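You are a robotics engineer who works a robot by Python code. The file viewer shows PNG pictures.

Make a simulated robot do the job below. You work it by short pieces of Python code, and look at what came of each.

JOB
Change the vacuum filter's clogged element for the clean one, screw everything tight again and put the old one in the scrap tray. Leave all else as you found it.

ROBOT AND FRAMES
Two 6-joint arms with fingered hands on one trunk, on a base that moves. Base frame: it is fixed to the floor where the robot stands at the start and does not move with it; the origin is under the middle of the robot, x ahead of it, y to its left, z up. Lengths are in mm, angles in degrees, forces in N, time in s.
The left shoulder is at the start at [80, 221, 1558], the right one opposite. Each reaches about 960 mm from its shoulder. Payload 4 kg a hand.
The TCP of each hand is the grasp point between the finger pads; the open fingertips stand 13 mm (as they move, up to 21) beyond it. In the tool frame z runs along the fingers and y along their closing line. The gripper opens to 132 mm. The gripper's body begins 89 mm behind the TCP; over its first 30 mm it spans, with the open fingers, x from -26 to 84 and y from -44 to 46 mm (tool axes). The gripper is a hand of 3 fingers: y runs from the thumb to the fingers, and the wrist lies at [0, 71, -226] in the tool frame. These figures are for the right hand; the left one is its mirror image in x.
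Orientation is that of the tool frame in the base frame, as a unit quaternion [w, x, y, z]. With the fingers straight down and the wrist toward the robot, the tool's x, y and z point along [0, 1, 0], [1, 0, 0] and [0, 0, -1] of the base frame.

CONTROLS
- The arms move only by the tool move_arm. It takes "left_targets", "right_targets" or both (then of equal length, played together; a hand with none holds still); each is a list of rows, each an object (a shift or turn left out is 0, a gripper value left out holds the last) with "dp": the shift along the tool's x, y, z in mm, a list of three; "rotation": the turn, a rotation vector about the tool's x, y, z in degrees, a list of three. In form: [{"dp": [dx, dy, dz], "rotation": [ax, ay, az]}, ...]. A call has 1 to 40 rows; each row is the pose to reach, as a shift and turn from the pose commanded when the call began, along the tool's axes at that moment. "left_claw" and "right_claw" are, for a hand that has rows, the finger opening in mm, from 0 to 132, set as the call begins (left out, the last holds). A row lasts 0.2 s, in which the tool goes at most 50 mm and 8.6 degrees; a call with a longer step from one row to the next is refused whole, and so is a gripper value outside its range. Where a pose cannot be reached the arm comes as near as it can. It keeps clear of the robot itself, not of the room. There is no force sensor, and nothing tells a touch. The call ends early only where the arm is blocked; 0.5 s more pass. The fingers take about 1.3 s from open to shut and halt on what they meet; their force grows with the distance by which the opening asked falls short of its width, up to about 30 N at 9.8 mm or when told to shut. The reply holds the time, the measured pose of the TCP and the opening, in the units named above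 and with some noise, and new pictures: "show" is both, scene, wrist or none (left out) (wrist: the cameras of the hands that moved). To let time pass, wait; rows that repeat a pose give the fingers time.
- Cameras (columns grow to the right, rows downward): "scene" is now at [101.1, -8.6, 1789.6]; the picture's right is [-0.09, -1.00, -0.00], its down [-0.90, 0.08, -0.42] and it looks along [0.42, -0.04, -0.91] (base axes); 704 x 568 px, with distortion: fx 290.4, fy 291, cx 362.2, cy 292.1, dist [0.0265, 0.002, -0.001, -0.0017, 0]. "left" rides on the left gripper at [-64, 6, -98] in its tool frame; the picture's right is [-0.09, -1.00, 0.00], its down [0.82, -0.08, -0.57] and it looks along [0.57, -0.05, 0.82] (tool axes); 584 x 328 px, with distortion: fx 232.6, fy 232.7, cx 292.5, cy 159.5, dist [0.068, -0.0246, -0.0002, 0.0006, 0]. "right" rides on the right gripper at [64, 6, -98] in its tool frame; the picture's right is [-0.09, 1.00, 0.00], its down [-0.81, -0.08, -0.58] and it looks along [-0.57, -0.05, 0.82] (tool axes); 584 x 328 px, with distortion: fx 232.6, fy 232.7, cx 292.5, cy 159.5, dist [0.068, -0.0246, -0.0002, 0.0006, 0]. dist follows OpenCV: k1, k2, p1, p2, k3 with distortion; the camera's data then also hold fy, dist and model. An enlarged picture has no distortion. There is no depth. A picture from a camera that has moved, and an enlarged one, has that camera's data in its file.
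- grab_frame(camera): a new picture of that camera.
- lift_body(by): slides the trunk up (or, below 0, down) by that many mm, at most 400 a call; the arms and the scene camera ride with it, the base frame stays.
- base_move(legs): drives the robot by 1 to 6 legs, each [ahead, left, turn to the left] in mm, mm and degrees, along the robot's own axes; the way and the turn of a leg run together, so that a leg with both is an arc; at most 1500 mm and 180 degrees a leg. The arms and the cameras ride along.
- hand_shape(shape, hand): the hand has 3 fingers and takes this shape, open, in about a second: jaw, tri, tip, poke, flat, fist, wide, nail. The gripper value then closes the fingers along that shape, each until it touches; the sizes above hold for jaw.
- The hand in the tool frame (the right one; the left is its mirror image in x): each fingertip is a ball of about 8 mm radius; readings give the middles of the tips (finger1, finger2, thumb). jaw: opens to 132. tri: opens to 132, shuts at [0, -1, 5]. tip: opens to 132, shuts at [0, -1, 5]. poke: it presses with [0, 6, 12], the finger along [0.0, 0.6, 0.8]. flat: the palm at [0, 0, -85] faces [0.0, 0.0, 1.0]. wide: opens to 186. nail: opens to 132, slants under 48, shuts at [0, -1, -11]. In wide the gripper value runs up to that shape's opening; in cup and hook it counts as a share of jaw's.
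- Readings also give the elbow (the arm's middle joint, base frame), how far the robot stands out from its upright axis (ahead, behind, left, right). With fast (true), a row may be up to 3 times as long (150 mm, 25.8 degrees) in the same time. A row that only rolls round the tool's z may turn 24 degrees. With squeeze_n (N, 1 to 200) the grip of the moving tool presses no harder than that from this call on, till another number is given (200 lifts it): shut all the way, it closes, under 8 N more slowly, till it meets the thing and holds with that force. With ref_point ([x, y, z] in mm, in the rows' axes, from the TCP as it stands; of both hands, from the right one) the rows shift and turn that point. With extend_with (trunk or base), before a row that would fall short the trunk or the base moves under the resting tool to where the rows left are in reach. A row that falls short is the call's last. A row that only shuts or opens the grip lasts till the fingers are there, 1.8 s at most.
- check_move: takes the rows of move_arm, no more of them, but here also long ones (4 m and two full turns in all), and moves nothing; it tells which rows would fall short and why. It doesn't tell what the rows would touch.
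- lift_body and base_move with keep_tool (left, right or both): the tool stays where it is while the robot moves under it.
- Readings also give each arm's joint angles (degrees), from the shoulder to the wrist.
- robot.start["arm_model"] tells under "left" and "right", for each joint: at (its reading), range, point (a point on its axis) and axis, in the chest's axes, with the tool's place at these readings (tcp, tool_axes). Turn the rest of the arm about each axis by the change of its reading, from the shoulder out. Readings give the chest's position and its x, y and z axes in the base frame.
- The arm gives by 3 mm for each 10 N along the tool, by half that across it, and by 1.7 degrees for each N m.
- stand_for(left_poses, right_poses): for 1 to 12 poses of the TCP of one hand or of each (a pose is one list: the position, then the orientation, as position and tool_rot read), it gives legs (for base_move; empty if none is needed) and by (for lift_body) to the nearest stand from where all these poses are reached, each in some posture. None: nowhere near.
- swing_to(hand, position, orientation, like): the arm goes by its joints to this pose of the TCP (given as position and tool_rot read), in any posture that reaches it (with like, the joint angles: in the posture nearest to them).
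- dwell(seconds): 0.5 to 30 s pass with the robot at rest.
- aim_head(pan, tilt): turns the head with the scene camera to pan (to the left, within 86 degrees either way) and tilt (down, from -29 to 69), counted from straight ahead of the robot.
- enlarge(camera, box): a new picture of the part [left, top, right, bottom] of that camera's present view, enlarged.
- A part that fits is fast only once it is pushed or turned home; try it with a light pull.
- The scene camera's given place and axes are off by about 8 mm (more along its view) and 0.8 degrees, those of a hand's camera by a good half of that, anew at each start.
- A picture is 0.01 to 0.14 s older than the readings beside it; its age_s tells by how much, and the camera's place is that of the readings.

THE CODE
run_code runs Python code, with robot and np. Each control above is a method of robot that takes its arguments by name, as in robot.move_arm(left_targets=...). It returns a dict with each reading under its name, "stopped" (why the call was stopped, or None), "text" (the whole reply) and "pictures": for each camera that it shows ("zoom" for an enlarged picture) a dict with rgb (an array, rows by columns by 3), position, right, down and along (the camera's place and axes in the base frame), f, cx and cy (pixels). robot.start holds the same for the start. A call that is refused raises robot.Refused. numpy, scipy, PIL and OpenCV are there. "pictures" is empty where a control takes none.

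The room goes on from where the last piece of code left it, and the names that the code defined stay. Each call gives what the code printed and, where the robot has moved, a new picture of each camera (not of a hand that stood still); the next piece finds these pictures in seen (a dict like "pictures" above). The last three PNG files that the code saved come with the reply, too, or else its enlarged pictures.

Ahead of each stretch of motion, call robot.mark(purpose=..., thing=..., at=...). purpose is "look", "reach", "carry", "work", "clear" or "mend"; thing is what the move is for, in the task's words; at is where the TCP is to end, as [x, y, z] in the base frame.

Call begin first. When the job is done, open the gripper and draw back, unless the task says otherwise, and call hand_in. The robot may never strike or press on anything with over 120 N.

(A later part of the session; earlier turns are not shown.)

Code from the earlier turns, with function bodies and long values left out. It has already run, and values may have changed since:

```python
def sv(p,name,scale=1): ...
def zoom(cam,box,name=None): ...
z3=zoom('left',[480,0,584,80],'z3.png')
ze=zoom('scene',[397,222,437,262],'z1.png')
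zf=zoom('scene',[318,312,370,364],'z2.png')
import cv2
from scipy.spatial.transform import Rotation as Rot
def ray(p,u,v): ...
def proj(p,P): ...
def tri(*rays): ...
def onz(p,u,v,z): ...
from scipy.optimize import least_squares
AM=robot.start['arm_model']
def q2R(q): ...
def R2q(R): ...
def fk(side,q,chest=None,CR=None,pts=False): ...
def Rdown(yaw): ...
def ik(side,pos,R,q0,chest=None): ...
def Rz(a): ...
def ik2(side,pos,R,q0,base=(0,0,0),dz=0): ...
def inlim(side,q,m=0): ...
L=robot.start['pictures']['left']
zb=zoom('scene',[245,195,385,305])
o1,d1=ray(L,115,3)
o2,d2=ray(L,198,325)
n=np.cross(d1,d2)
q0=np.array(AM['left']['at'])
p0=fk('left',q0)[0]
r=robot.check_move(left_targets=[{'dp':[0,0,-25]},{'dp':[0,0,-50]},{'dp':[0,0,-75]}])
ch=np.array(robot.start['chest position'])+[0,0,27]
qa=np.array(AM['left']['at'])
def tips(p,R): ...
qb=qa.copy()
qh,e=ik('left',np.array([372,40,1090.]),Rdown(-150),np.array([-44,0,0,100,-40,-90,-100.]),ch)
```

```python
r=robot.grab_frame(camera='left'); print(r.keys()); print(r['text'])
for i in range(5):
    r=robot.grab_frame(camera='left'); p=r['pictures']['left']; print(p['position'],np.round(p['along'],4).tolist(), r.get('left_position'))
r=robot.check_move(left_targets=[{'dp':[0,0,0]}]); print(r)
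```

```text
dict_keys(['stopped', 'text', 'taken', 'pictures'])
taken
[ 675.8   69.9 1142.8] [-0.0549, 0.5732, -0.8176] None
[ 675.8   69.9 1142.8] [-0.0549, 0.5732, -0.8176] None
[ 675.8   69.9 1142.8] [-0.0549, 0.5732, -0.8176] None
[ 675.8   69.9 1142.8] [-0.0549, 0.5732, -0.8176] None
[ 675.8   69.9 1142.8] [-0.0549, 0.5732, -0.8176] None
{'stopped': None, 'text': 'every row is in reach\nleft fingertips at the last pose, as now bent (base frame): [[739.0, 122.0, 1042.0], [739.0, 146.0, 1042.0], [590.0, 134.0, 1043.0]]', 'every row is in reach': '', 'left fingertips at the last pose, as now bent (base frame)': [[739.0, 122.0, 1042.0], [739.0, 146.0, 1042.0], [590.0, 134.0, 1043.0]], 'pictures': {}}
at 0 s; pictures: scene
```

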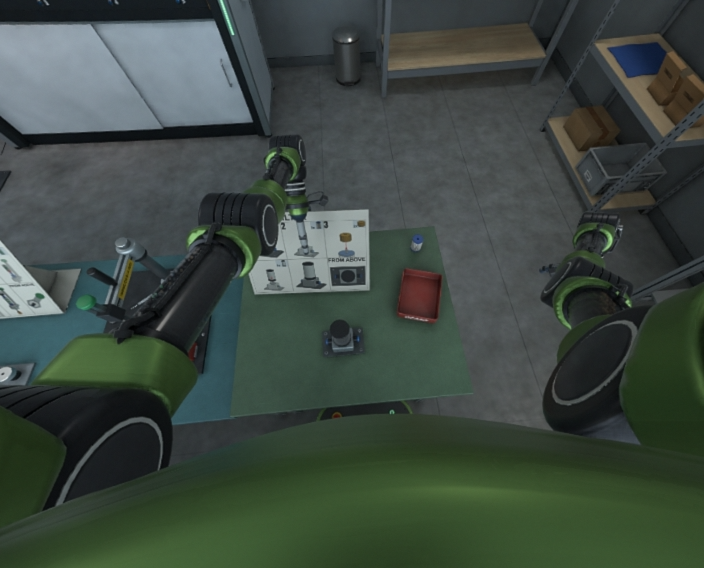

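```python
ST={'r':robot.start}
CMD={s:(np.array(robot.start[s+'_position'],float),Rdown(0)) for s in ('left','right')}
LOG=[]
def meas(side,r=None):
    r=r or ST['r']; return np.array(r[side+'_position'],float),q2R(r[side+'_tool_rot'])
def yawof(R): return float(np.degrees(np.arctan2(R[1,1],R[0,1])))
def report(r,sides):
    print('t',r['t'],'stopped',r['stopped'],'chest',r['chest position'],'base',r['robot x, y, heading'])
    for s in sides:
        p,R=meas(s,r); pc,Rc=CMD[s]
        print(' ',s,'pos',p,'yaw %.1f'%yawof(R),'err',np.round(p-pc,2).tolist(),'roterr',np.round(Rot.from_matrix(R@Rc.T).as_rotvec(degrees=True),2).tolist(),'w',r[s+'_grip_width'],'q',r[s+'_joint angles'])
def torows(side,poses):
    p0,R0=CMD[side]
    return [{'dp':[float(v) for v in R0.T@(np.array(p)-p0)],'rotation':[float(v) for v in Rot.from_matrix(R0.T@R).as_rotvec(degrees=True)]} for p,R in poses]
def move(left=None,right=None,quiet=False,**kw):
    a={}
    if left is not None and right is not None:
        n=max(len(left),len(right)); left=list(left)+[left[-1]]*(n-len(left)); right=list(right)+[right[-1]]*(n-len(right))
    if left is not None: a['left_targets']=torows('left',left)
    if right is not None: a['right_targets']=torows('right',right)
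    r=robot.move_arm(**a,**kw)
    ST['r']=r; sides=[]
    for s,ps in (('left',left),('right',right)):
        if ps is not None:
            CMD[s]=(np.array(ps[-1][0],float),ps[-1][1]); sides.append(s)
    LOG.append(({k:v for k,v in r.items() if k!='pictures'},dict(CMD)))
    if not quiet: report(r,sides)
    if r['stopped']: print('STOPPED:',r['text'])
    return r
def check(left=None,right=None):
    a={}
    if left is not None: a['left_targets']=torows('left',left)
    if right is not None: a['right_targets']=torows('right',right)
    r=robot.check_move(**a); print(r['text']); return r
def steps(poses,side):
    P=[CMD[side]]+list(poses)
    return [(round(float(np.linalg.norm(np.array(b[0])-a[0])),1),round(float(np.degrees(Rot.from_matrix(a[1].T@b[1]).magnitude())),1)) for a,b in zip(P,P[1:])]
robot.mark(purpose='reach',thing="vacuum filter's bowl",at=[367,35,945])
r=robot.lift_body(by=27); ST['r']=r
for s in CMD: CMD[s]=(CMD[s][0]+[0,0,27],CMD[s][1])
report(r,['left','right']); print(r['trunk travel left (down, up)'])
ch=np.array(r['chest position'])
off=CMD['left'][0]-fk('left',r['left_joint angles'],ch)[0]; print(off)
qa=np.array(r['left_joint angles']); qa[5]=-114
qb=qa.copy(); qb[1]+=6
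P=[]
for s in (0.3,0.65,1):
    p,R=fk('left',qa+(qb-qa)*s,ch); P.append((p+off,R))
qh,e=ik('left',np.array([372,40,1090.]),Rdown(-150),np.array([-44,0,0,100,-40,-90,-100.]),ch)
pb=P[-1][0]; ph=np.array([372,40,1090.])
q=qb.copy(); N=24
for i in range(1,N+1):
    s=i/N
    tgt=(1-s)**2*pb+2*s*(1-s)*np.array([600,100,1175.])+s*s*ph
    q[4:]=qb[4:]+(qh[4:]-qb[4:])*s
    def f(x):
        qq=q.copy(); qq[[0,1,3]]=x; return fk('left',qq,ch)[0]+off*(1-s)-tgt
    q[[0,1,3]]=least_squares(f,q[[0,1,3]]).x
    p,R=fk('left',q,ch); P.append((p+off*(1-s),R))
for (p,R),st in zip(P,steps(P,'left')): print(p,round(yawof(R)),R[:,2].round(2).tolist(),*tips(p,R),st)
check(left=P)
PATH1=P
```

```text
t 1.2 stopped None chest [5.6, -1.9, 1584.3] base [-0.4, 1.0, -0.2]
  left pos [ 668.8  132.  1073.2] yaw 0.0 err [-0.5, -1.7, 0.6] roterr [0.16, 0.16, 0.0] w 131.7 q [-7.6, 58.2, 0.0, 17.9, 5.3, -115.8, 8.2]
  right pos [ 440.1 -637.2  966.8] yaw -0.1 err [0.6, 0.1, -1.1] roterr [0.08, 0.08, -0.08] w 132.1 q [44.2, 41.7, 0.0, 31.6, -27.3, -102.8, -43.2]
[-838.0, 2.0]
[ 4.3 -0.5 -1.8]
[ 692.   130.6 1089.5] 0 [0.06, -0.01, -1.0] [ 766.2  118.8 1089.2] [ 766.1  142.8 1089. ] [ 617.4  130.4 1081. ] (28.5, 3.5)
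[ 709.5  128.3 1112.4] 0 [0.1, -0.01, -1.0] [ 783.7  116.5 1114.8] [ 783.6  140.5 1114.5] [ 635.2  128.  1101.1] (28.9, 2.1)
[ 726.2  126.1 1135.8] 0 [0.13, -0.01, -0.99] [ 800.2  114.3 1141. ] [ 800.1  138.3 1140.6] [ 652.4  125.8 1121.9] (28.9, 2.1)
[ 715.5  123.9 1138.9] -5 [0.08, -0.04, -1.0] [ 788.4  105.8 1140.7] [ 790.4  129.7 1140. ] [ 641.3  129.7 1128.4] (11.3, 5.6)
[ 704.4  121.5 1141.5] -9 [0.04, -0.06, -1.0] [ 775.5   97.3 1140.9] [ 779.5  120.9 1139.6] [ 630.7  133.5 1133.7] (11.6, 5.5)
[ 693.   119.  1143.7] -14 [-0.0, -0.08, -1.0] [ 761.7   88.7 1141.2] [ 767.7  111.9 1139.3] [ 620.4  137.2 1138.2] (11.9, 5.5)
[ 681.3  116.4 1145.5] -19 [-0.04, -0.11, -0.99] [ 747.    80.3 1141.5] [ 754.9  102.8 1138.8] [ 610.3  140.8 1141.8] (12.2, 5.5)
[ 669.2  113.7 1146.8] -24 [-0.08, -0.13, -0.99] [ 731.3   71.9 1141.7] [ 741.    93.5 1138.1] [ 600.5  144.1 1144.8] (12.5, 5.5)
[ 656.7  110.9 1147.7] -29 [-0.13, -0.14, -0.98] [ 714.8   63.6 1141.8] [ 726.2   84.2 1137.3] [ 590.9  147.1 1147. ] (12.8, 5.6)
[ 643.9  108.  1148.1] -35 [-0.18, -0.16, -0.97] [ 697.3   55.5 1141.8] [ 710.3   74.9 1136.3] [ 581.6  149.9 1148.5] (13.2, 5.7)
[ 630.7  104.9 1148.2] -40 [-0.23, -0.17, -0.96] [ 679.    47.7 1141.7] [ 693.5   65.7 1135.1] [ 572.4  152.2 1149.3] (13.5, 5.8)
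[ 617.2  101.8 1147.8] -45 [-0.28, -0.18, -0.94] [ 659.9   40.2 1141.4] [ 675.6   56.6 1133.7] [ 563.5  154.2 1149.5] (13.9, 5.9)
[ 603.3   98.5 1146.9] -51 [-0.33, -0.18, -0.93] [ 639.9   33.1 1141. ] [ 656.8   47.7 1132.2] [ 554.7  155.7 1149. ] (14.3, 6.0)
[ 589.1   95.  1145.7] -56 [-0.39, -0.17, -0.9] [ 619.2   26.4 1140.5] [ 636.9   39.1 1130.4] [ 546.1  156.6 1147.8] (14.7, 6.2)
[ 574.5   91.5 1144. ] -62 [-0.44, -0.16, -0.88] [ 597.7   20.2 1139.8] [ 616.1   30.8 1128.5] [ 537.7  156.9 1145.9] (15.1, 6.3)
[ 559.6   87.9 1141.8] -68 [-0.5, -0.14, -0.85] [ 575.6   14.5 1138.9] [ 594.3   23.  1126.5] [ 529.4  156.6 1143.3] (15.5, 6.5)
[ 544.3   84.1 1139.3] -74 [-0.56, -0.12, -0.82] [ 552.9    9.5 1138. ] [ 571.6   15.7 1124.3] [ 521.1  155.5 1140.1] (15.9, 6.6)
[ 528.7   80.2 1136.3] -80 [-0.61, -0.08, -0.79] [ 529.6    5.1 1136.9] [ 548.1    9.1 1122.1] [ 512.8  153.6 1136.1] (16.4, 6.8)
[ 512.7   76.2 1132.9] -86 [-0.67, -0.03, -0.75] [ 505.9    1.5 1135.6] [ 523.7    3.1 1119.7] [ 504.5  150.9 1131.4] (16.8, 7.0)
[ 496.3   72.1 1129. ] -92 [-0.71, 0.02, -0.7] [ 481.9   -1.4 1134.3] [ 498.7   -2.  1117.2] [ 496.   147.2 1126. ] (17.3, 7.3)
[ 479.6   67.9 1124.7] -98 [-0.75, 0.09, -0.65] [ 457.6   -3.5 1132.8] [ 473.1   -6.3 1114.6] [ 487.3  142.4 1119.8] (17.8, 7.5)
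[ 462.6   63.5 1120. ] -105 [-0.78, 0.16, -0.6] [ 433.3   -4.7 1131.2] [ 447.    -9.5 1112. ] [ 478.3  136.6 1113. ] (18.2, 7.8)
[ 445.2   59.1 1114.9] -111 [-0.8, 0.25, -0.54] [ 409.    -5.2 1129.4] [ 420.5  -11.7 1109.4] [ 468.7  129.7 1105.4] (18.7, 8.1)
[ 427.4   54.5 1109.3] -118 [-0.8, 0.35, -0.48] [ 384.9   -4.8 1127.4] [ 394.   -12.8 1106.6] [ 458.6  121.7 1097.1] (19.2, 8.4)
[ 409.3   49.8 1103.3] -124 [-0.79, 0.45, -0.42] [ 361.3   -3.7 1125.3] [ 367.5  -12.6 1103.9] [ 447.7  112.5 1088.1] (19.7, 8.7)
[ 390.8   44.9 1096.9] -131 [-0.76, 0.55, -0.35] [ 338.2   -1.9 1122.9] [ 341.3  -11.4 1101. ] [ 435.8  102.2 1078.4] (20.1, 9.1)
[ 372.   40. 1090.] -138 [-0.7, 0.66, -0.27] [ 315.8    0.4 1120.2] [ 315.6   -9.  1098.1] [ 422.7   90.9 1068.1] (20.6, 9.5)
left hand would fall short: row 8, 9, 10, 11, 12, 13, 14, 15, 16, 17, 18, 19, 20, 21, 22, 23, 24, 25, 26, 27 (row 8: joint 3, 5 at its end (1 is at the shoulder); short by 15.0 mm and 5.0 degrees; no clear posture reaches the last pose from here; it does with the base 0.0 mm ahead and -300.0 to the left; it does with the tool turned by [0.0, -12.0, -28.0] degrees about the base axes; with extend_with the robot looks for a place from which the rows are in reach)
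left fingertips at the last pose, as now bent (base frame): [[312.0, 1.0, 1122.0], [312.0, -8.0, 1100.0], [419.0, 91.0, 1070.0]]
at 1 s; pictures: scene, right, left
```

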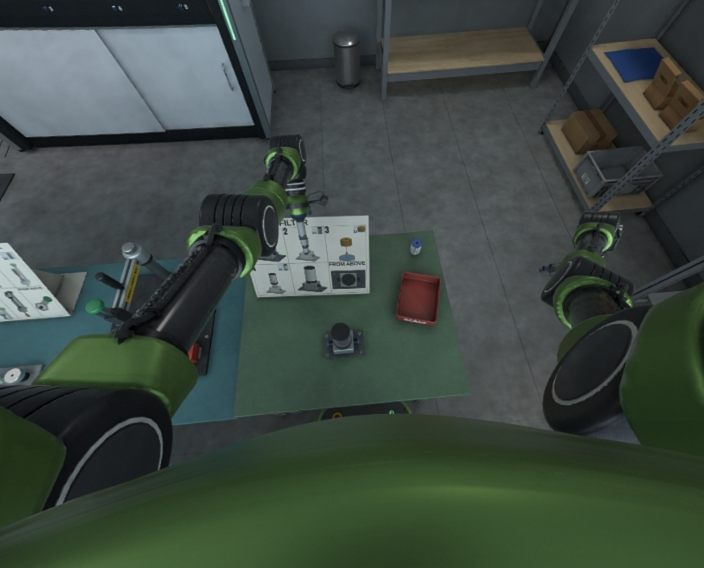

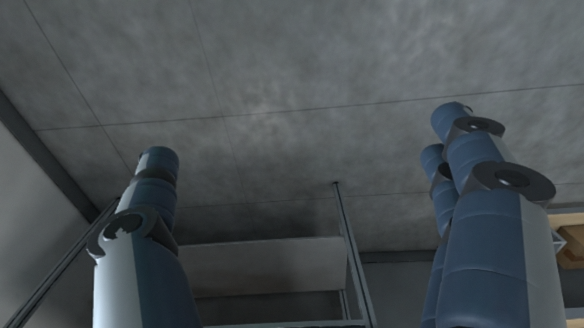

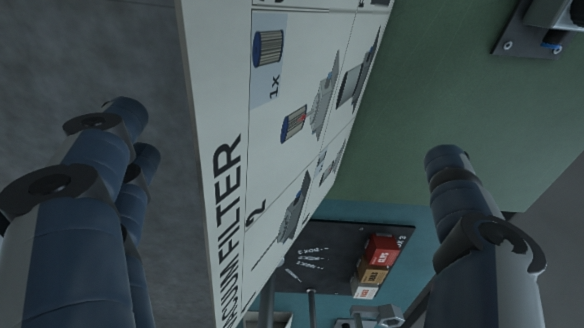

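```python
L2=seen['left']
def planeof(p,a,b):
    o,d1=ray(p,*a);_,d2=ray(p,*b);n=np.cross(d1,d2);return o,n/np.linalg.norm(n)
def edgepts(p,vs,u0,u1):
    g=cv2.GaussianBlur(p['rgb'].astype(float).mean(2),(3,3),0.8); out=[]
    for v in vs:
        a=int(u0(v)); row=g[v,a-12:a+12]; out.append((a-12+np.argmax(np.diff(row))+0.5,v))
    return out
e1=edgepts(L,[10,300],lambda v:120+v*0.275,None); e2=edgepts(L2,[10,300],lambda v:182+v*0.125,None); print(e1,e2)
o1,n1=planeof(L,*e1);o2,n2=planeof(L2,*e2)
for y in (50,134): print('top edge',np.linalg.solve(np.array([n1,n2,[0,1,0]]),[n1@o1,n2@o2,y]))
P=PATH1[:3]
pb=P[-1][0]; ph=np.array([372,40,1090.])
q=qb.copy(); N=20
for i in range(1,N+1):
    s=i/N
    tgt=(1-s)**2*pb+2*s*(1-s)*np.array([600,100,1170.])+s*s*ph
    q[4:]=qb[4:]+(qh[4:]-qb[4:])*s
    def f(x):
        qq=q.copy(); qq[[0,1,3]]=x; return fk('left',qq,ch)[0]+off*(1-s)-tgt
    q[3]=max(q[3],25)
    q[[0,1,3]]=least_squares(f,q[[0,1,3]],bounds=([-107,-66,14],[107,124,147])).x
    p,R=fk('left',q,ch); P.append((p+off*(1-s),R))
for (p,R),st in zip(P,steps(P,'left')): print(p,round(yawof(R)),R[:,2].round(2).tolist(),*tips(p,R),st)
check(left=P)
PATH1=P
```

```text
[(np.float64(124.5), 10), (np.float64(208.5), 300)] [(np.float64(181.5), 10), (np.float64(225.5), 300)]
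top edge [ 705.9   50.  1092.1]
top edge [ 709.8  134.  1081.9]
[ 692.   130.6 1089.5] 0 [0.06, -0.01, -1.0] [ 766.2  118.8 1089.2] [ 766.1  142.8 1089. ] [ 617.4  130.4 1081. ] (28.5, 3.5)
[ 709.5  128.3 1112.4] 0 [0.1, -0.01, -1.0] [ 783.7  116.5 1114.8] [ 783.6  140.5 1114.5] [ 635.2  128.  1101.1] (28.9, 2.1)
[ 726.2  126.1 1135.8] 0 [0.13, -0.01, -0.99] [ 800.2  114.3 1141. ] [ 800.1  138.3 1140.6] [ 652.4  125.8 1121.9] (28.9, 2.1)
[ 720.1  122.3 1134.2] -6 [0.11, -0.05, -0.99] [ 792.6  103.  1138. ] [ 795.1  126.9 1137.2] [ 646.4  129.4 1121.7] (7.3, 6.1)
[ 718.3  117.5 1128.4] -11 [0.11, -0.08, -0.99] [ 788.4   90.8 1133.2] [ 793.3  114.3 1131.8] [ 645.8  132.  1115.2] (7.7, 6.2)
[ 715.   112.5 1122.4] -17 [0.1, -0.12, -0.99] [ 781.8   78.6 1127.9] [ 789.2  101.4 1126. ] [ 644.4  134.3 1108.8] (8.5, 6.3)
[ 710.3  107.3 1116.2] -23 [0.08, -0.15, -0.99] [ 773.    66.5 1122.3] [ 782.8   88.2 1119.8] [ 642.4  136.3 1102.3] (9.4, 6.4)
[ 704.   101.9 1109.7] -30 [0.05, -0.17, -0.98] [ 761.9   54.5 1116.2] [ 774.    74.9 1113.2] [ 639.6  137.9 1095.7] (10.5, 6.5)
[ 696.2   96.2 1103.1] -36 [0.02, -0.2, -0.98] [ 748.5   42.7 1109.8] [ 762.8   61.6 1106.3] [ 636.1  139.1 1089.2] (11.7, 6.6)
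[ 686.8   90.4 1096.2] -42 [-0.02, -0.22, -0.98] [ 732.7   31.3 1103.1] [ 749.    48.4 1098.9] [ 631.8  139.7 1082.5] (13.0, 6.8)
[ 675.9   84.4 1089.1] -49 [-0.07, -0.23, -0.97] [ 714.7   20.4 1096.1] [ 732.8   35.4 1091.2] [ 626.7  139.6 1075.7] (14.4, 7.0)
[ 663.3   78.2 1081.9] -56 [-0.13, -0.23, -0.96] [ 694.4   10.2 1088.9] [ 714.    22.8 1083.2] [ 620.7  138.7 1068.9] (15.8, 7.2)
[ 649.2   71.9 1074.4] -62 [-0.19, -0.23, -0.96] [ 671.9    0.6 1081.5] [ 692.7   10.6 1075. ] [ 613.9  137.  1061.9] (17.2, 7.4)
[ 633.5   65.4 1066.8] -69 [-0.26, -0.21, -0.94] [ 647.2   -8.1 1074.1] [ 668.9   -0.8 1066.6] [ 606.2  134.4 1054.7] (18.6, 7.6)
[ 616.1   58.9 1059.1] -77 [-0.32, -0.18, -0.93] [ 620.6  -15.7 1066.7] [ 642.7  -11.4 1058.2] [ 597.5  130.7 1047.3] (20.1, 7.9)
[ 597.3   52.3 1051.3] -84 [-0.39, -0.14, -0.91] [ 592.2  -22.2 1059.5] [ 614.1  -20.9 1049.8] [ 587.7  125.9 1039.7] (21.5, 8.2)
[ 576.8   45.6 1043.5] -91 [-0.46, -0.08, -0.88] [ 562.1  -27.5 1052.5] [ 583.4  -29.2 1041.6] [ 576.8  119.8 1031.9] (22.9, 8.5)
[ 554.9   38.9 1035.7] -99 [-0.52, -0.01, -0.85] [ 530.6  -31.4 1046. ] [ 550.7  -36.1 1033.7] [ 564.6  112.4 1023.8] (24.2, 8.9)
[ 531.6   32.3 1028. ] -107 [-0.58, 0.07, -0.81] [ 498.   -33.8 1040. ] [ 516.3  -41.3 1026.4] [ 551.1  103.7 1015.4] (25.5, 9.3)
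[ 506.8   25.7 1020.5] -115 [-0.62, 0.17, -0.77] [ 464.5  -34.7 1034.6] [ 480.4  -44.6 1019.6] [ 536.1   93.5 1006.8] (26.7, 9.8)
[ 480.8   19.3 1013.2] -124 [-0.64, 0.28, -0.71] [ 430.7  -34.1 1030.1] [ 443.6  -46.  1013.7] [519.3  81.9 997.9] (27.8, 10.3)
[ 453.6   13.  1006.2] -132 [-0.64, 0.41, -0.65] [ 396.8  -31.9 1026.3] [ 406.2  -45.3 1008.7] [500.6  68.9 988.8] (28.8, 10.8)
[425.3   6.9 999.6] -141 [-0.61, 0.54, -0.58] [ 363.4  -28.4 1023.5] [ 368.8  -42.4 1004.8] [479.8  54.6 979.6] (29.7, 11.4)
every row is in reach
left fingertips at the last pose, as now bent (base frame): [[359.0, -28.0, 1025.0], [365.0, -42.0, 1007.0], [476.0, 55.0, 981.0]]
at 1 s; pictures: scene
```

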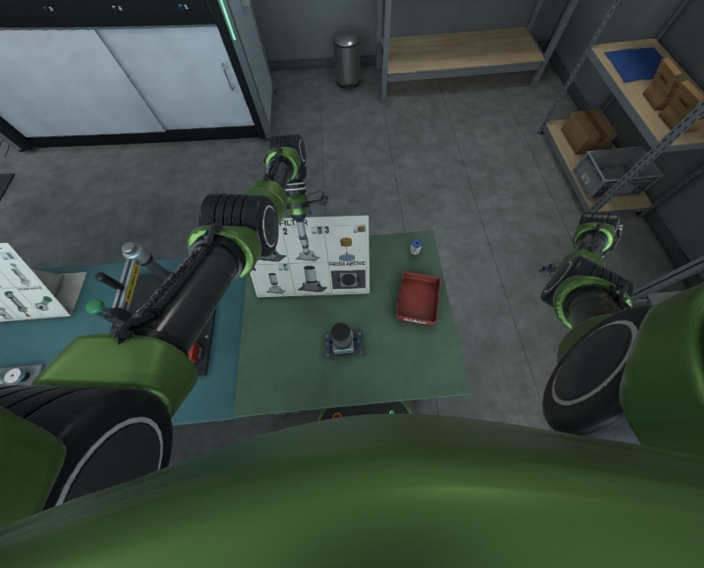

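```python
from scipy.optimize import brentq
P=PATH1[:3]
N=22
for i in range(1,N+1):
    s=i/N
    q=qb+(qh-qb)*s
    q[0]=qb[0]+(qh[0]-qb[0])*s**1.4
    zt_=(1-s)**2*1136+2*s*(1-s)*1165+s*s*1090
    def f(x):
        qq=q.copy(); qq[1]=x; return fk('left',qq,ch)[0][2]+off[2]*(1-s)-zt_
    q[1]=brentq(f,q[1]-15,q[1]+25)
    p,R=fk('left',q,ch); P.append((p+off*(1-s),R))
for (p,R),st in zip(P,steps(P,'left')): print(p,round(yawof(R)),R[:,2].round(2).tolist(),*tips(p,R),st)
check(left=P)
PATH2=P
```

```text
[ 692.   130.6 1089.5] 0 [0.06, -0.01, -1.0] [ 766.2  118.8 1089.2] [ 766.1  142.8 1089. ] [ 617.4  130.4 1081. ] (28.5, 3.5)
[ 709.5  128.3 1112.4] 0 [0.1, -0.01, -1.0] [ 783.7  116.5 1114.8] [ 783.6  140.5 1114.5] [ 635.2  128.  1101.1] (28.9, 2.1)
[ 726.2  126.1 1135.8] 0 [0.13, -0.01, -0.99] [ 800.2  114.3 1141. ] [ 800.1  138.3 1140.6] [ 652.4  125.8 1121.9] (28.9, 2.1)
[ 739.1  118.  1138.4] -5 [0.19, -0.06, -0.98] [ 811.1   99.2 1148.7] [ 813.5  123.1 1147.8] [ 666.7  124.4 1119.6] (15.5, 6.9)
[ 748.2  106.6 1140.4] -11 [0.24, -0.1, -0.96] [ 817.2   80.7 1155.3] [ 822.1  104.2 1154.2] [ 678.1  120.1 1117.1] (14.7, 7.0)
[ 753.9   93.5 1142. ] -17 [0.28, -0.14, -0.95] [ 818.6   60.5 1161. ] [ 826.1   83.2 1159.8] [ 687.   114.1 1114.7] (14.4, 7.1)
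[ 756.1   79.1 1143.1] -24 [0.31, -0.18, -0.93] [ 815.7   39.3 1165.6] [ 825.7   61.1 1164.7] [ 693.4  106.8 1112.3] (14.6, 7.1)
[ 755.    64.1 1143.8] -31 [0.33, -0.22, -0.92] [ 808.5   17.8 1169.1] [ 821.1   38.3 1168.6] [ 697.4   98.5 1110.1] (15.1, 7.1)
[ 750.7   48.7 1144.1] -38 [0.34, -0.26, -0.9] [ 797.4   -3.4 1171.5] [ 812.2   15.5 1171.6] [ 699.    89.6 1108.1] (15.9, 7.1)
[ 743.4   33.4 1143.9] -46 [0.34, -0.3, -0.89] [ 782.5  -23.9 1172.7] [ 799.4   -7.  1173.5] [ 698.3   80.2 1106.3] (16.9, 7.2)
[ 733.2   18.6 1143.3] -54 [0.34, -0.33, -0.88] [ 764.1  -43.3 1172.8] [ 782.9  -28.4 1174.4] [ 695.4   70.7 1104.7] (18.0, 7.2)
[ 720.2    4.5 1142.3] -62 [0.33, -0.36, -0.88] [ 742.5  -61.  1171.7] [ 762.9  -48.5 1174.2] [ 690.3   61.3 1103.4] (19.2, 7.2)
[ 704.7   -8.5 1140.9] -70 [0.31, -0.38, -0.87] [ 718.1  -76.7 1169.5] [ 739.7  -66.8 1172.8] [ 683.    52.1 1102.3] (20.3, 7.2)
[ 686.8  -20.1 1139. ] -78 [0.28, -0.39, -0.87] [ 691.1  -90.  1166.2] [ 713.6  -82.9 1170.3] [ 673.6   43.6 1101.4] (21.4, 7.2)
[ 666.6  -30.  1136.7] -85 [0.26, -0.4, -0.88] [ 661.9 -100.6 1161.9] [ 685.   -96.3 1166.8] [ 662.1   35.8 1100.7] (22.6, 7.2)
[ 644.4  -37.8 1134. ] -93 [0.23, -0.4, -0.89] [ 630.8 -108.1 1156.6] [ 654.1 -106.8 1162.1] [ 648.6   29.1 1100.2] (23.7, 7.2)
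[ 620.4  -43.4 1130.8] -100 [0.2, -0.39, -0.9] [ 598.1 -112.3 1150.5] [ 621.3 -114.  1156.4] [ 633.1   23.8 1099.7] (24.9, 7.2)
[ 594.7  -46.3 1127.2] -107 [0.17, -0.38, -0.91] [ 564.1 -113.  1143.5] [ 586.9 -117.5 1149.7] [ 615.7   20.2 1099.2] (26.1, 7.2)
[ 567.4  -46.3 1123.2] -113 [0.14, -0.35, -0.92] [ 529.1 -109.7 1135.9] [ 551.1 -117.2 1142.2] [ 596.4   18.5 1098.7] (27.6, 7.2)
[ 538.7  -43.1 1118.7] -120 [0.12, -0.32, -0.94] [ 493.3 -102.3 1127.8] [ 514.2 -112.5 1133.9] [ 575.1   19.1 1097.9] (29.2, 7.2)
[ 508.6  -36.3 1113.8] -126 [0.09, -0.28, -0.96] [ 456.7  -90.4 1119.3] [ 476.3 -103.3 1124.8] [ 552.    22.5 1096.8] (31.2, 7.2)
[ 477.1  -25.4 1108.5] -132 [0.07, -0.22, -0.97] [ 419.5  -73.7 1110.5] [ 437.5  -88.9 1115.3] [ 526.9   29.2 1095.3] (33.7, 7.3)
[ 444.1   -9.7 1102.8] -138 [0.04, -0.16, -0.99] [ 381.6  -51.4 1101.7] [ 397.7  -68.8 1105.3] [ 499.7   39.9 1093.1] (37.0, 7.5)
[ 409.3   11.6 1096.6] -144 [0.02, -0.09, -1.0] [ 342.6  -22.9 1093.1] [ 356.8  -42.1 1095.1] [ 469.9   55.4 1090.1] (41.3, 7.7)
[ 372.   40. 1090.] -150 [0.0, -0.0, -1.0] [ 301.9   13.4 1085. ] [ 313.9   -7.4 1085. ] [ 437.    77.5 1086. ] (47.4, 8.1)
every row is in reach
left fingertips at the last pose, as now bent (base frame): [[298.0, 14.0, 1087.0], [310.0, -7.0, 1087.0], [433.0, 78.0, 1088.0]]
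at 1 s; pictures: scene
```

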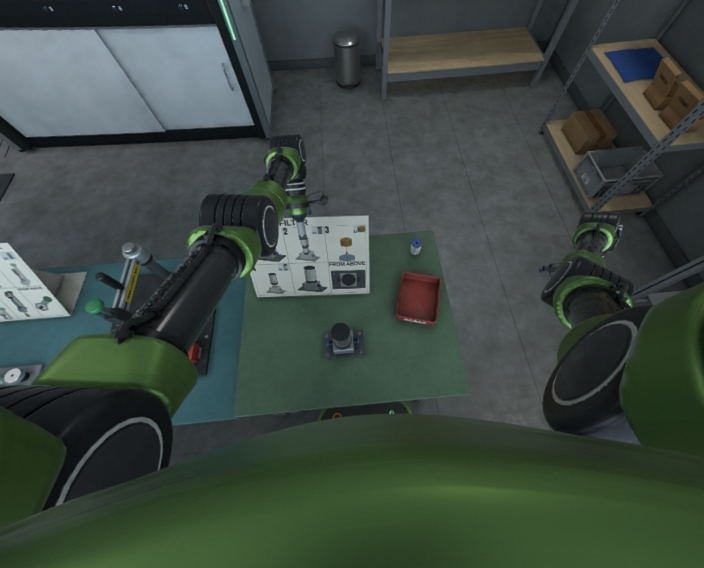

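```python
def ikb(side,pos,R,q0,chest=None,CR=None):
    idx=[0,1,3,4,5,6]
    def f(x):
        q=np.zeros(7);q[idx]=x
        p,Rr=fk(side,q,chest,CR)
        return np.r_[p-pos,200*Rot.from_matrix(Rr@R.T).as_rotvec()]
    x0=np.array(q0,float)[idx]; x0[2]=max(x0[2],25)
    s=least_squares(f,x0,bounds=([-200,-100,12.2,-400,-200,-400],[200,150,170,400,200,400]))
    q=np.zeros(7);q[idx]=s.x
    return q,np.linalg.norm(s.fun)
P=PATH1[:3]; q=qb.copy(); N=21
for i in range(1,N+1):
    s=i/N
    tgt=(1-s)**2*pb+2*s*(1-s)*np.array([650,105,1175.])+s*s*ph
    tilt=7.7*(1-s)+24*np.sin(np.pi*s**0.7)
    hd=np.radians(-10-23*s); ax=np.array([np.sin(hd),-np.cos(hd),0])
    R=Rot.from_rotvec(ax*np.radians(tilt)).as_matrix()@Rdown(-150*(0.8*s+0.2*s*s))
    q,e=ikb('left',tgt-off*(1-s),R,q,ch)
    P.append((tgt,R)); print(tgt,round(tilt),q,round(e,1),*tips(tgt,R))
print(steps(P,'left'))
check(left=P)
PATH3=P
```

```text
[ 718.4  124.  1139.3] 16 [  -8.1   47.8    0.    51.3    2.6 -123.     2.8] 0.0 [ 789.4  104.9 1155.2] [ 791.9  128.7 1154.6] [ 647.8  130.8 1114.8]
[ 709.8  121.7 1142.2] 21 [  -8.9   42.1    0.    62.3   -0.9 -123.7   -3.3] 0.0 [ 776.9   95.5 1163.6] [ 781.8  119.  1163.5] [ 642.5  135.6 1112. ]
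[ 700.3  119.2 1144.5] 24 [  -9.7   37.9    0.    70.    -4.6 -123.6   -9.4] 0.0 [ 763.    86.1 1169.4] [ 770.2  109.  1170.2] [ 636.7  140.2 1110.6]
[ 689.8  116.5 1146.3] 26 [ -10.6   34.5    0.    76.    -8.4 -123.2  -15.6] 0.0 [ 747.6   76.7 1173.1] [ 757.    98.8 1174.9] [ 630.4  144.6 1110. ]
[ 678.5  113.6 1147.5] 28 [ -11.6   31.5    0.    81.   -12.1 -122.5  -21.8] 0.0 [ 731.    67.4 1174.9] [ 742.4   88.3 1177.8] [ 623.5  148.6 1110.1]
[ 666.2  110.5 1148.1] 29 [ -12.7   28.8    0.    85.4  -15.8 -121.8  -28.1] 0.0 [ 712.9   58.2 1175. ] [ 726.3   77.7 1179. ] [ 616.2  152.3 1110.8]
[ 653.   107.1 1148.2] 29 [ -14.    26.3    0.    89.2  -19.5 -121.   -34.4] 0.0 [ 693.5   49.2 1173.6] [ 708.8   67.1 1178.6] [ 608.3  155.5 1111.9]
[ 638.8  103.6 1147.7] 29 [ -15.3   23.9    0.    92.6  -23.1 -120.   -40.7] 0.0 [ 672.8   40.7 1170.7] [ 689.7   56.6 1176.7] [ 600.   158.  1113.3]
[ 623.8   99.9 1146.6] 28 [ -16.7   21.6    0.    95.8  -26.6 -119.   -47.2] 0.0 [ 650.6   32.7 1166.6] [ 669.1   46.3 1173.4] [ 591.3  159.8 1114.9]
[ 607.9   96.  1145. ] 27 [ -18.2   19.3    0.    98.7  -29.9 -117.8  -53.6] 0.0 [ 627.    25.3 1161.4] [ 646.9   36.4 1168.8] [ 582.2  160.6 1116.5]
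[ 591.    91.9 1142.8] 26 [ -19.8   17.1    0.   101.5  -32.9 -116.4  -60.1] 0.0 [ 602.1   18.7 1155.3] [ 623.1   27.1 1163.1] [ 572.7  160.5 1118. ]
[ 573.2   87.6 1140.1] 24 [ -21.6   14.8    0.   104.1  -35.6 -114.9  -66.5] 0.0 [ 575.7   13.  1148.5] [ 597.7   18.5 1156.4] [ 562.9  159.1 1119.2]
[ 554.5   83.2 1136.7] 22 [ -23.4   12.5    0.   106.6  -38.  -113.3  -72.9] 0.0 [ 548.1    8.4 1141.2] [ 570.7   10.8 1149. ] [ 552.7  156.3 1119.8]
[ 534.9   78.5 1132.9] 19 [ -25.4   10.2    0.   108.9  -39.8 -111.5  -79.2] 0.0 [ 519.3    5.  1133.7] [ 542.1    4.1 1141. ] [ 541.9  152.1 1119.8]
[ 514.4   73.6 1128.4] 17 [ -27.5    7.8    0.   111.2  -41.2 -109.7  -85.3] 0.0 [ 489.4    2.7 1126. ] [ 512.1   -1.4 1132.7] [ 530.5  146.3 1118.8]
[ 492.9   68.5 1123.4] 14 [ -29.7    5.3    0.   113.4  -42.1 -107.8  -91.3] 0.0 [ 458.8    1.7 1118.4] [ 480.9   -5.7 1124.3] [ 518.3  138.8 1116.8]
[ 470.6   63.2 1117.9] 12 [ -32.1    2.8    0.   115.4  -42.5 -105.9  -97.2] 0.0 [ 427.5    2.  1111.1] [ 448.5   -8.6 1115.8] [ 505.1  129.7 1113.5]
[ 447.3   57.7 1111.8] 9 [ -34.6    0.2    0.   117.3  -42.3 -104.  -102.8] 0.0 [ 396.     3.4 1104. ] [ 415.4  -10.2 1107.6] [ 490.7  118.9 1108.8]
[ 423.1   52.  1105.1] 6 [ -37.3   -2.3    0.   119.1  -41.5 -102.1 -108.3] 0.0 [ 364.3    5.8 1097.3] [ 381.7  -10.5 1099.7] [ 474.7  106.6 1102.7]
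[ 398.    46.1 1097.8] 3 [ -40.1   -4.9    0.   120.6  -40.3 -100.3 -113.4] 0.0 [ 332.9    9.3 1091. ] [ 347.8   -9.5 1092.1] [ 456.9   92.7 1095.1]
[ 372.   40. 1090.] 0 [ -43.2   -7.4    0.   122.   -38.5  -98.6 -118.3] 0.0 [ 301.9   13.4 1085. ] [ 313.9   -7.4 1085. ] [ 437.    77.5 1086. ]
[(28.5, 3.5), (28.9, 2.1), (28.9, 2.1), (8.7, 10.2), (9.4, 7.4), (10.1, 6.8), (10.9, 6.5), (11.8, 6.4), (12.7, 6.4), (13.6, 6.5), (14.6, 6.6), (15.5, 6.8), (16.5, 7.0), (17.5, 7.2), (18.5, 7.4), (19.5, 7.6), (20.5, 7.8), (21.6, 8.0), (22.6, 8.2), (23.6, 8.4), (24.7, 8.6), (25.7, 8.7), (26.8, 8.9), (27.8, 9.0)]
left hand would fall short: row 4, 5, 6, 7, 8, 9, 10, 11, 12, 13, 14, 15, 16, 17, 18, 19, 20, 21, 22, 23, 24 (row 4: joint 5 at its end (1 is at the shoulder); short by 9.0 mm and 9.0 degrees; another posture of the arm reaches the last pose; with extend_with the robot looks for a place from which the rows are in reach)
left fingertips at the last pose, as now bent (base frame): [[298.0, 14.0, 1087.0], [310.0, -7.0, 1087.0], [433.0, 78.0, 1088.0]]
at 1 s; pictures: scene
```

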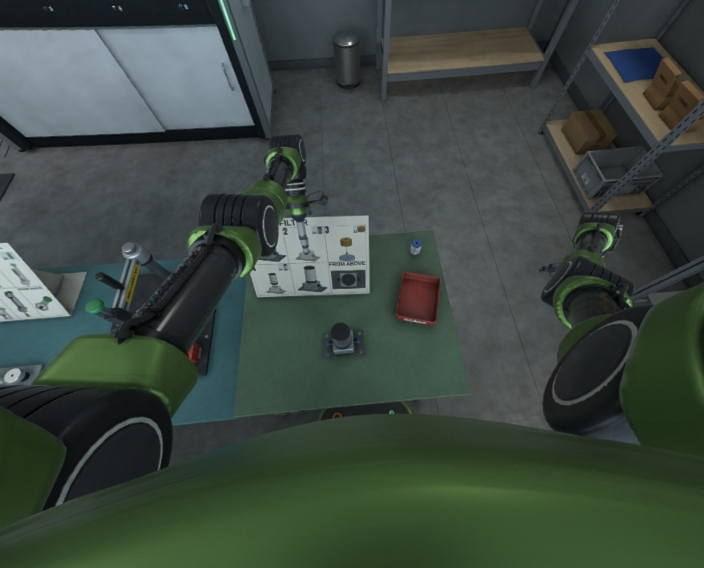

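```python
P=PATH1[:3]
N=24
q=qb.copy()
for i in range(1,N+1):
    s=i/N
    ql=qb+(qh-qb)*s
    ql[3]=qb[3]+(qh[3]-qb[3])*(1-(1-s)**1.5)
    ql[4]=qb[4]+(qh[4]-qb[4])*s**1.5
    ql[5]=qb[5]+(qh[5]-qb[5])*s**2+1.5*np.sin(np.pi*s)
    zt_=(1-s)**2*1122+2*s*(1-s)*1150+s*s*1086
    def f(x):
        qq=ql.copy(); qq[:2]=x; p,R=fk('left',qq,ch); p=p+off*(1-s)
        return [min(t[2] for t in tips(p,R))-zt_, p[1]-(126+(40-126)*s**1.5)]
    ql[:2]=least_squares(f,q[:2]).x; q=ql
    p,R=fk('left',q,ch); P.append((p+off*(1-s),R))
for (p,R),st in zip(P,steps(P,'left')): print(p,round(yawof(R)),R[:,2].round(2).tolist(),*tips(p,R),st)
check(left=P)
PATH4=P
```

```text
[ 692.   130.6 1089.5] 0 [0.06, -0.01, -1.0] [ 766.2  118.8 1089.2] [ 766.1  142.8 1089. ] [ 617.4  130.4 1081. ] (28.5, 3.5)
[ 709.5  128.3 1112.4] 0 [0.1, -0.01, -1.0] [ 783.7  116.5 1114.8] [ 783.6  140.5 1114.5] [ 635.2  128.  1101.1] (28.9, 2.1)
[ 726.2  126.1 1135.8] 0 [0.13, -0.01, -0.99] [ 800.2  114.3 1141. ] [ 800.1  138.3 1140.6] [ 652.4  125.8 1121.9] (28.9, 2.1)
[ 744.4  125.3 1143.9] -3 [0.21, -0.08, -0.98] [ 816.9  108.9 1155.4] [ 818.5  132.8 1154. ] [ 672.1  129.  1124.2] (20.0, 6.5)
[ 757.9  123.9 1151.3] -7 [0.27, -0.13, -0.95] [ 827.9  102.8 1168.8] [ 831.5  126.5 1166.6] [ 687.7  132.2 1126. ] (15.5, 6.4)
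[ 767.1  122.2 1158. ] -11 [0.33, -0.18, -0.93] [ 833.8   96.2 1180.9] [ 839.4  119.5 1178.5] [ 699.7  135.1 1127.6] (11.5, 6.2)
[ 772.3  120.1 1163.9] -16 [0.37, -0.22, -0.9] [ 834.9   89.3 1191.6] [ 842.5  111.9 1189.2] [ 708.3  137.9 1128.8] (8.1, 6.1)
[ 773.7  117.8 1168.8] -21 [0.41, -0.26, -0.88] [ 831.6   82.1 1200.6] [ 841.2  104.  1198.6] [ 713.7  140.5 1129.7] (5.6, 6.0)
[ 771.6  115.3 1172.8] -27 [0.43, -0.3, -0.85] [ 824.3   74.8 1207.9] [ 835.9   95.8 1206.4] [ 716.2  142.9 1130.3] (5.2, 6.0)
[ 766.3  112.5 1175.7] -33 [0.45, -0.33, -0.83] [ 813.3   67.4 1213.2] [ 826.7   87.3 1212.6] [ 715.9  145.  1130.5] (6.7, 5.9)
[ 758.   109.4 1177.6] -40 [0.46, -0.36, -0.81] [ 798.9   60.  1216.6] [ 814.1   78.6 1216.9] [ 713.1  146.9 1130.4] (9.0, 5.9)
[ 747.1  106.3 1178.3] -47 [0.46, -0.39, -0.8] [ 781.6   52.7 1218.1] [ 798.4   69.8 1219.4] [ 707.8  148.3 1130.1] (11.4, 5.8)
[ 733.7  102.9 1177.9] -54 [0.46, -0.41, -0.79] [ 761.7   45.5 1217.5] [ 779.8   61.  1220. ] [ 700.4  149.5 1129.4] (13.8, 5.8)
[ 718.1   99.3 1176.5] -61 [0.45, -0.43, -0.79] [ 739.3   38.5 1215.1] [ 758.6   52.2 1218.8] [ 690.9  150.1 1128.3] (16.1, 5.8)
[ 700.4   95.6 1174. ] -68 [0.43, -0.44, -0.79] [ 714.7   31.8 1211. ] [ 735.1   43.6 1215.6] [ 679.5  150.3 1127. ] (18.2, 5.9)
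[ 680.8   91.7 1170.5] -75 [0.41, -0.44, -0.8] [ 688.2   25.4 1205.1] [ 709.5   35.1 1210.7] [ 666.3  150.  1125.3] (20.2, 6.0)
[ 659.5   87.7 1166. ] -81 [0.39, -0.45, -0.81] [ 660.    19.5 1197.7] [ 681.9   26.9 1204.1] [ 651.5  149.  1123.4] (22.1, 6.1)
[ 636.6   83.5 1160.7] -88 [0.36, -0.44, -0.82] [ 630.    14.2 1188.9] [ 652.4   19.1 1196. ] [ 635.2  147.3 1121.1] (23.9, 6.2)
[ 612.2   79.2 1154.6] -93 [0.32, -0.43, -0.84] [ 598.4    9.5 1179. ] [ 621.1   11.7 1186.5] [ 617.5  144.8 1118.4] (25.6, 6.4)
[ 586.3   74.7 1147.8] -99 [0.28, -0.41, -0.87] [ 565.4    5.5 1168.1] [ 588.1    5.  1175.8] [ 598.6  141.4 1115.5] (27.1, 6.7)
[ 559.    70.1 1140.4] -105 [0.24, -0.39, -0.89] [ 530.8    2.4 1156.5] [ 553.3   -1.  1164. ] [ 578.4  137.  1112.3] (28.6, 7.0)
[ 530.3   65.4 1132.5] -111 [0.2, -0.35, -0.92] [ 494.7    0.3 1144.3] [ 516.7   -6.  1151.4] [ 557.1  131.4 1108.7] (30.1, 7.5)
[ 500.3   60.6 1124.3] -117 [0.15, -0.3, -0.94] [ 457.3   -0.5 1131.9] [ 478.4   -9.9 1138.3] [ 534.6  124.5 1104.8] (31.5, 8.0)
[ 469.1   55.6 1115.7] -124 [0.1, -0.25, -0.96] [ 418.5    0.1 1119.5] [ 438.3  -12.4 1124.8] [ 511.2  115.9 1100.6] (32.8, 8.6)
[ 436.7   50.5 1107.1] -132 [0.06, -0.18, -0.98] [ 378.9    2.5 1107.3] [ 396.8  -13.  1111.2] [ 486.8  105.4 1096. ] (33.9, 9.4)
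[ 403.7   45.3 1098.5] -140 [0.02, -0.1, -1.0] [ 339.2    6.9 1095.7] [ 354.5  -11.4 1097.8] [ 461.6   92.7 1091.2] (34.5, 10.3)
[ 373.9   40.  1091.1] -150 [0.0, -0.0, -1.0] [ 303.9   13.1 1086. ] [ 316.    -7.6 1086.1] [ 438.7   77.7 1087.2] (31.2, 10.9)
every row is in reach
left fingertips at the last pose, as now bent (base frame): [[300.0, 14.0, 1088.0], [312.0, -7.0, 1088.0], [435.0, 78.0, 1089.0]]
at 1 s; pictures: scene
```

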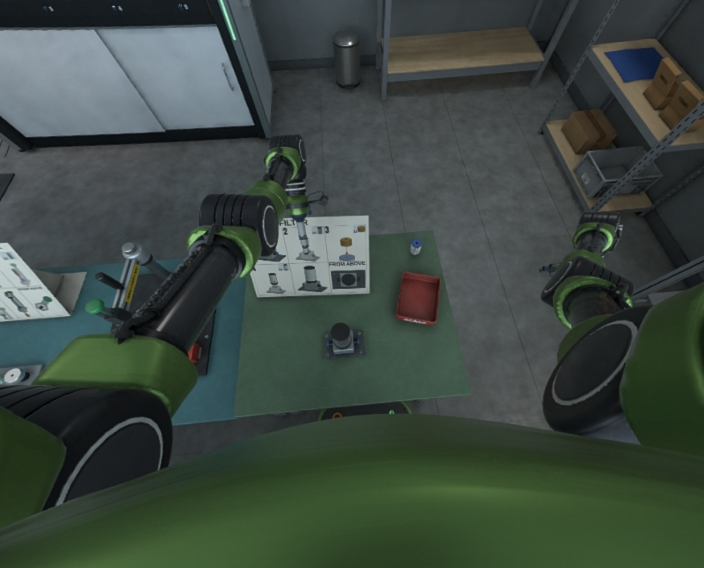

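```python
from scipy.spatial.transform import Slerp
def resample(side,poses,dmax=42,amax=8.0,start=None):
    P=[start or CMD[side]]+list(poses)
    c=[0]
    for a,b in zip(P,P[1:]):
        d=np.linalg.norm(np.array(b[0])-a[0]); an=np.degrees(Rot.from_matrix(a[1].T@b[1]).magnitude())
        c.append(c[-1]+max(d/dmax,an/amax,1e-6))
    n=int(np.ceil(c[-1]-1e-6)); ts=np.linspace(0,c[-1],n+1)[1:]
    sl=Slerp(c,Rot.from_matrix([p[1] for p in P])); X=np.array([p[0] for p in P],float)
    return [(np.array([np.interp(t,c,X[:,k]) for k in range(3)]),sl(min(t,c[-1])).as_matrix()) for t in ts]
P=PATH4[:3]+resample('left',PATH4[3:-1]+[(np.array([372,38,1090.]),Rdown(-150))],start=PATH4[2])
print(len(P),steps(P,'left'))
robot.mark(purpose='reach',thing="vacuum filter's bowl",at=[367,35,945])
r=move(left=P)
VIEWS=[]
def snap(cam):
    p=robot.grab_frame(camera=cam)['pictures'][cam]
    p['tcp']=meas(cam) if cam!='scene' else None
    return p
VA=snap('left')
```

```text
24 [(28.5, 3.5), (28.9, 2.1), (28.9, 2.1), (23.3, 7.9), (17.4, 7.9), (12.0, 7.9), (7.7, 7.9), (7.2, 7.9), (10.5, 7.9), (14.9, 7.9), (19.7, 7.9), (23.3, 7.9), (26.5, 7.9), (29.2, 7.9), (30.8, 7.9), (31.7, 7.9), (32.1, 7.9), (31.9, 7.9), (31.2, 7.9), (30.1, 7.9), (28.7, 7.9), (27.1, 7.9), (25.3, 7.9), (23.8, 7.9)]
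t 7.4 stopped None chest [3.3, -2.4, 1585.4] base [-0.4, 1.0, -0.2]
  left pos [ 367.2   36.  1090.8] yaw -149.8 err [-4.8, -2.0, 0.8] roterr [0.04, -0.16, 0.16] w 131.7 q [-44.3, -7.9, 0.0, 122.8, -39.0, -99.3, -117.5]
at 7 s; pictures: scene, left
```

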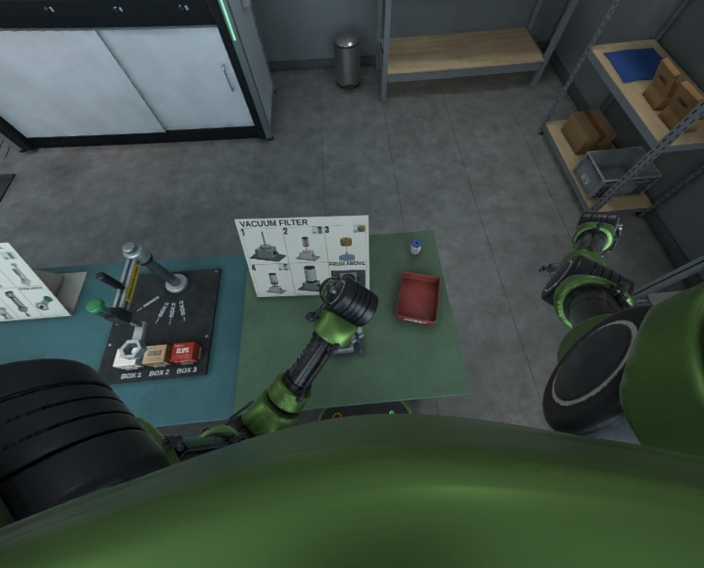

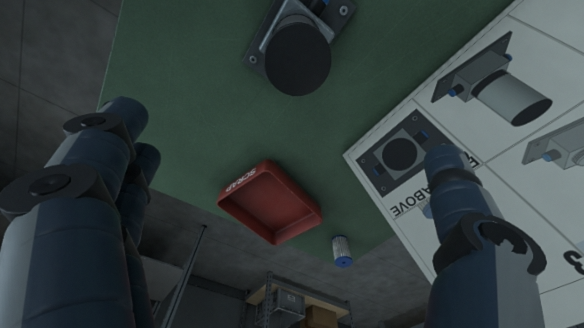

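```python
zb1=zoom('scene',[240,222,330,268],'z1.png')
zA=zoom('left',[230,0,370,105],'z2.png'); zA['tcp']=meas('left')
zAe=zoom('left',[300,225,385,275],'z3.png')
print({k:v for k,v in zA.items() if k!='rgb'})
```

```text
{'position': array([ 331.7,   89.4, 1188.2]), 'right': array([0.8, 0.6, 0. ]), 'down': array([ 0.5, -0.7,  0.6]), 'along': array([ 0.3, -0.5, -0.8]), 'f': 750.1, 'cx': 268.3, 'cy': 501.0, 'age_s': 0.046, 'tcp': (array([ 367.2,   36. , 1090.8]), array([[ 0.5, -0.9,  0. ],
       [-0.9, -0.5,  0. ],
       [ 0. , -0. , -1. ]]))}
at 7 s; pictures: z1.png, z2.png, z3.png
```

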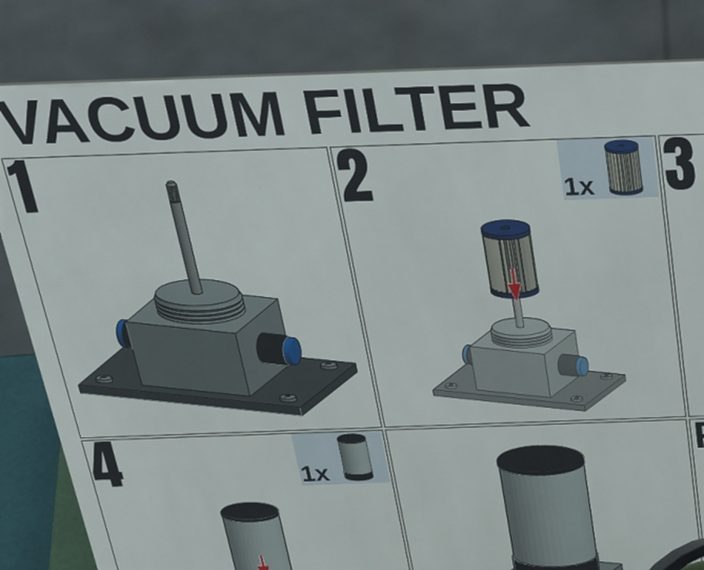

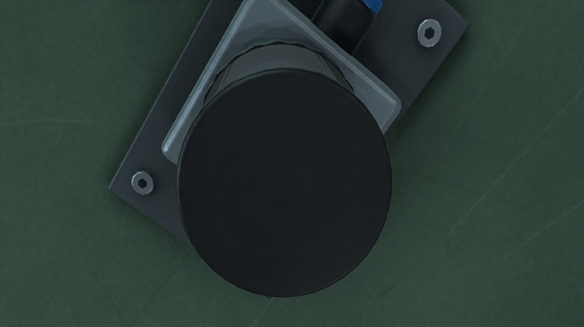

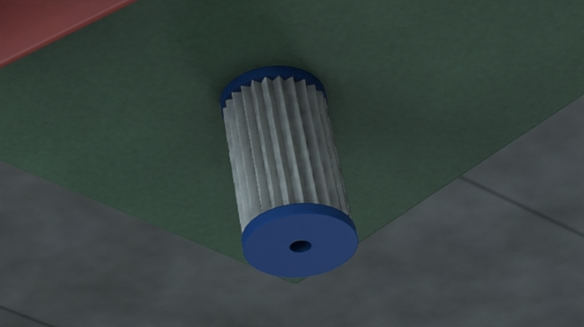

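```python
print('far-left screw',tri(ray(z3,273,205),ray(zA,429,33)))
for z in (825,830,835,840):
    a,b=onz(zA,429,33,z),onz(zA,142,183,z); 
    c,d=onz(zf,149,237,z),onz(zf,538,413,z)
    e,f_=onz(z3,273,205,z),onz(z3,483,230,z)
    print(z,a,b,(a+b)/2,np.linalg.norm(a-b).round(1),'scene',np.linalg.norm(c-d).round(1),np.linalg.norm(c-onz(zf,156,447,z)).round(1),'L0',e,np.linalg.norm(e-f_).round(1))
def circ(P):
    P=np.array(P)[:,:2]; A=np.c_[2*P,np.ones(len(P))]; s=np.linalg.lstsq(A,(P**2).sum(1),rcond=None)[0]
    r=np.sqrt(s[2]+s[0]**2+s[1]**2); return s[:2],r,np.std(np.linalg.norm(P-s[:2],axis=1))
bt=[(178,180),(391,180),(283,296),(283,69),(207,262),(360,258)]
for z in (955,960,965,970,975): print(z,circ([onz(zA,*uv,z) for uv in bt]))
print('elem top',tri(ray(ze,363,239),ray(zAe,300,246)))
```

```text
far-left screw (array([395.8, 107.7, 833.7]), [3.349494498868327, 3.3494944988683053])
825 [397.6 111.5 825. ] [330.5  -7.5 825. ] [364.1  52.  825. ] 136.7 scene 133.7 66.2 L0 [388.  105.3 825. ] 68.2
830 [396.7 111.2 830. ] [330.5  -6.2 830. ] [363.6  52.5 830. ] 134.8 scene 133.1 65.8 L0 [392.5 104.7 830. ] 67.1
835 [395.8 110.9 835. ] [330.5  -4.9 835. ] [363.2  53.  835. ] 132.9 scene 132.4 65.5 L0 [397.  104.2 835. ] 66.1
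840 [394.9 110.6 840. ] [330.6  -3.5 840. ] [362.7  53.5 840. ] 131.0 scene 131.7 65.2 L0 [401.6 103.6 840. ] 65.0
955 (array([366.1,  49.3]), np.float64(31.300969339046773), np.float64(0.2590674977489825))
960 (array([365.4,  50.2]), np.float64(30.629850785463475), np.float64(0.2535128772998246))
965 (array([364.6,  51. ]), np.float64(29.95873223188281), np.float64(0.24795825685066697))
970 (array([363.9,  51.9]), np.float64(29.287613678301152), np.float64(0.24240363640149368))
975 (array([363.2,  52.7]), np.float64(28.616495124718547), np.float64(0.23684901595233396))
elem top (array([ 739.6, -277.7,  860.8]), [5.945464467949929, 5.945464467950028])
at 7 s; pictures: none, as the robot has not moved
```

```python
robot.mark(purpose='reach',thing="vacuum filter's bowl",at=[363,51,950])
r=robot.base_move(legs=[[-88,18,25]],keep_tool='left'); ST['r']=r
print(r['text'])
report(r,['left','right'])
```

```text
t: 11.5
left_position: [368.7, 37.4, 1090.6]
left_tool_rot: [-0.001, 0.867, -0.499, -0.002]
left_grip_width: 131.7
left_shape: jaw
left_fingertips: [[-11.4, 74.1, 4.9], [12.3, 74.1, 5.6], [-0.2, -75.0, 4.7]]
left_joint angles: [-54.1, 16.0, 0.0, 94.3, -33.7, -87.6, -126.3]
left_elbow: [11.0, 163.6, 1232.4]
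right_position: [578.3, -392.7, 966.5]
right_tool_rot: [-0.001, 0.538, 0.843, -0.001]
right_grip_width: 132.1
right_shape: jaw
right_fingertips: [[12.4, 73.9, 5.0], [-11.7, 73.8, 4.6], [0.6, -75.8, 3.5]]
right_joint angles: [44.0, 41.7, 0.0, 31.7, -27.3, -102.9, -43.1]
right_elbow: [340.2, -256.9, 1329.6]
trunk travel left (down, up): [-837.0, 3.0]
robot x, y, heading: [-84.8, -0.6, 24.9]
stands out: [577.0, 290.0, 317.0, 692.0]
chest position: [-84.0, -3.4, 1584.5]
chest axes: [[0.9061, 0.4231, -0.0021], [-0.4231, 0.9061, 0.0023], [0.0029, -0.0012, 1.0]]
head pan, tilt: [-5.2, 65.0]
t 11.5 stopped None chest [-84.0, -3.4, 1584.5] base [-84.8, -0.6, 24.9]
  left pos [ 368.7   37.4 1090.6] yaw -149.8 err [-3.3, -0.6, 0.6] roterr [0.21, 0.14, 0.16] w 131.7 q [-54.1, 16.0, 0.0, 94.3, -33.7, -87.6, -126.3]
  right pos [ 578.3 -392.7  966.5] yaw 24.9 err [138.8, 244.6, -1.4] roterr [0.0, 0.16, 24.91] w 132.1 q [44.0, 41.7, 0.0, 31.7, -27.3, -102.9, -43.1]
at 11 s; pictures: scene, right
```

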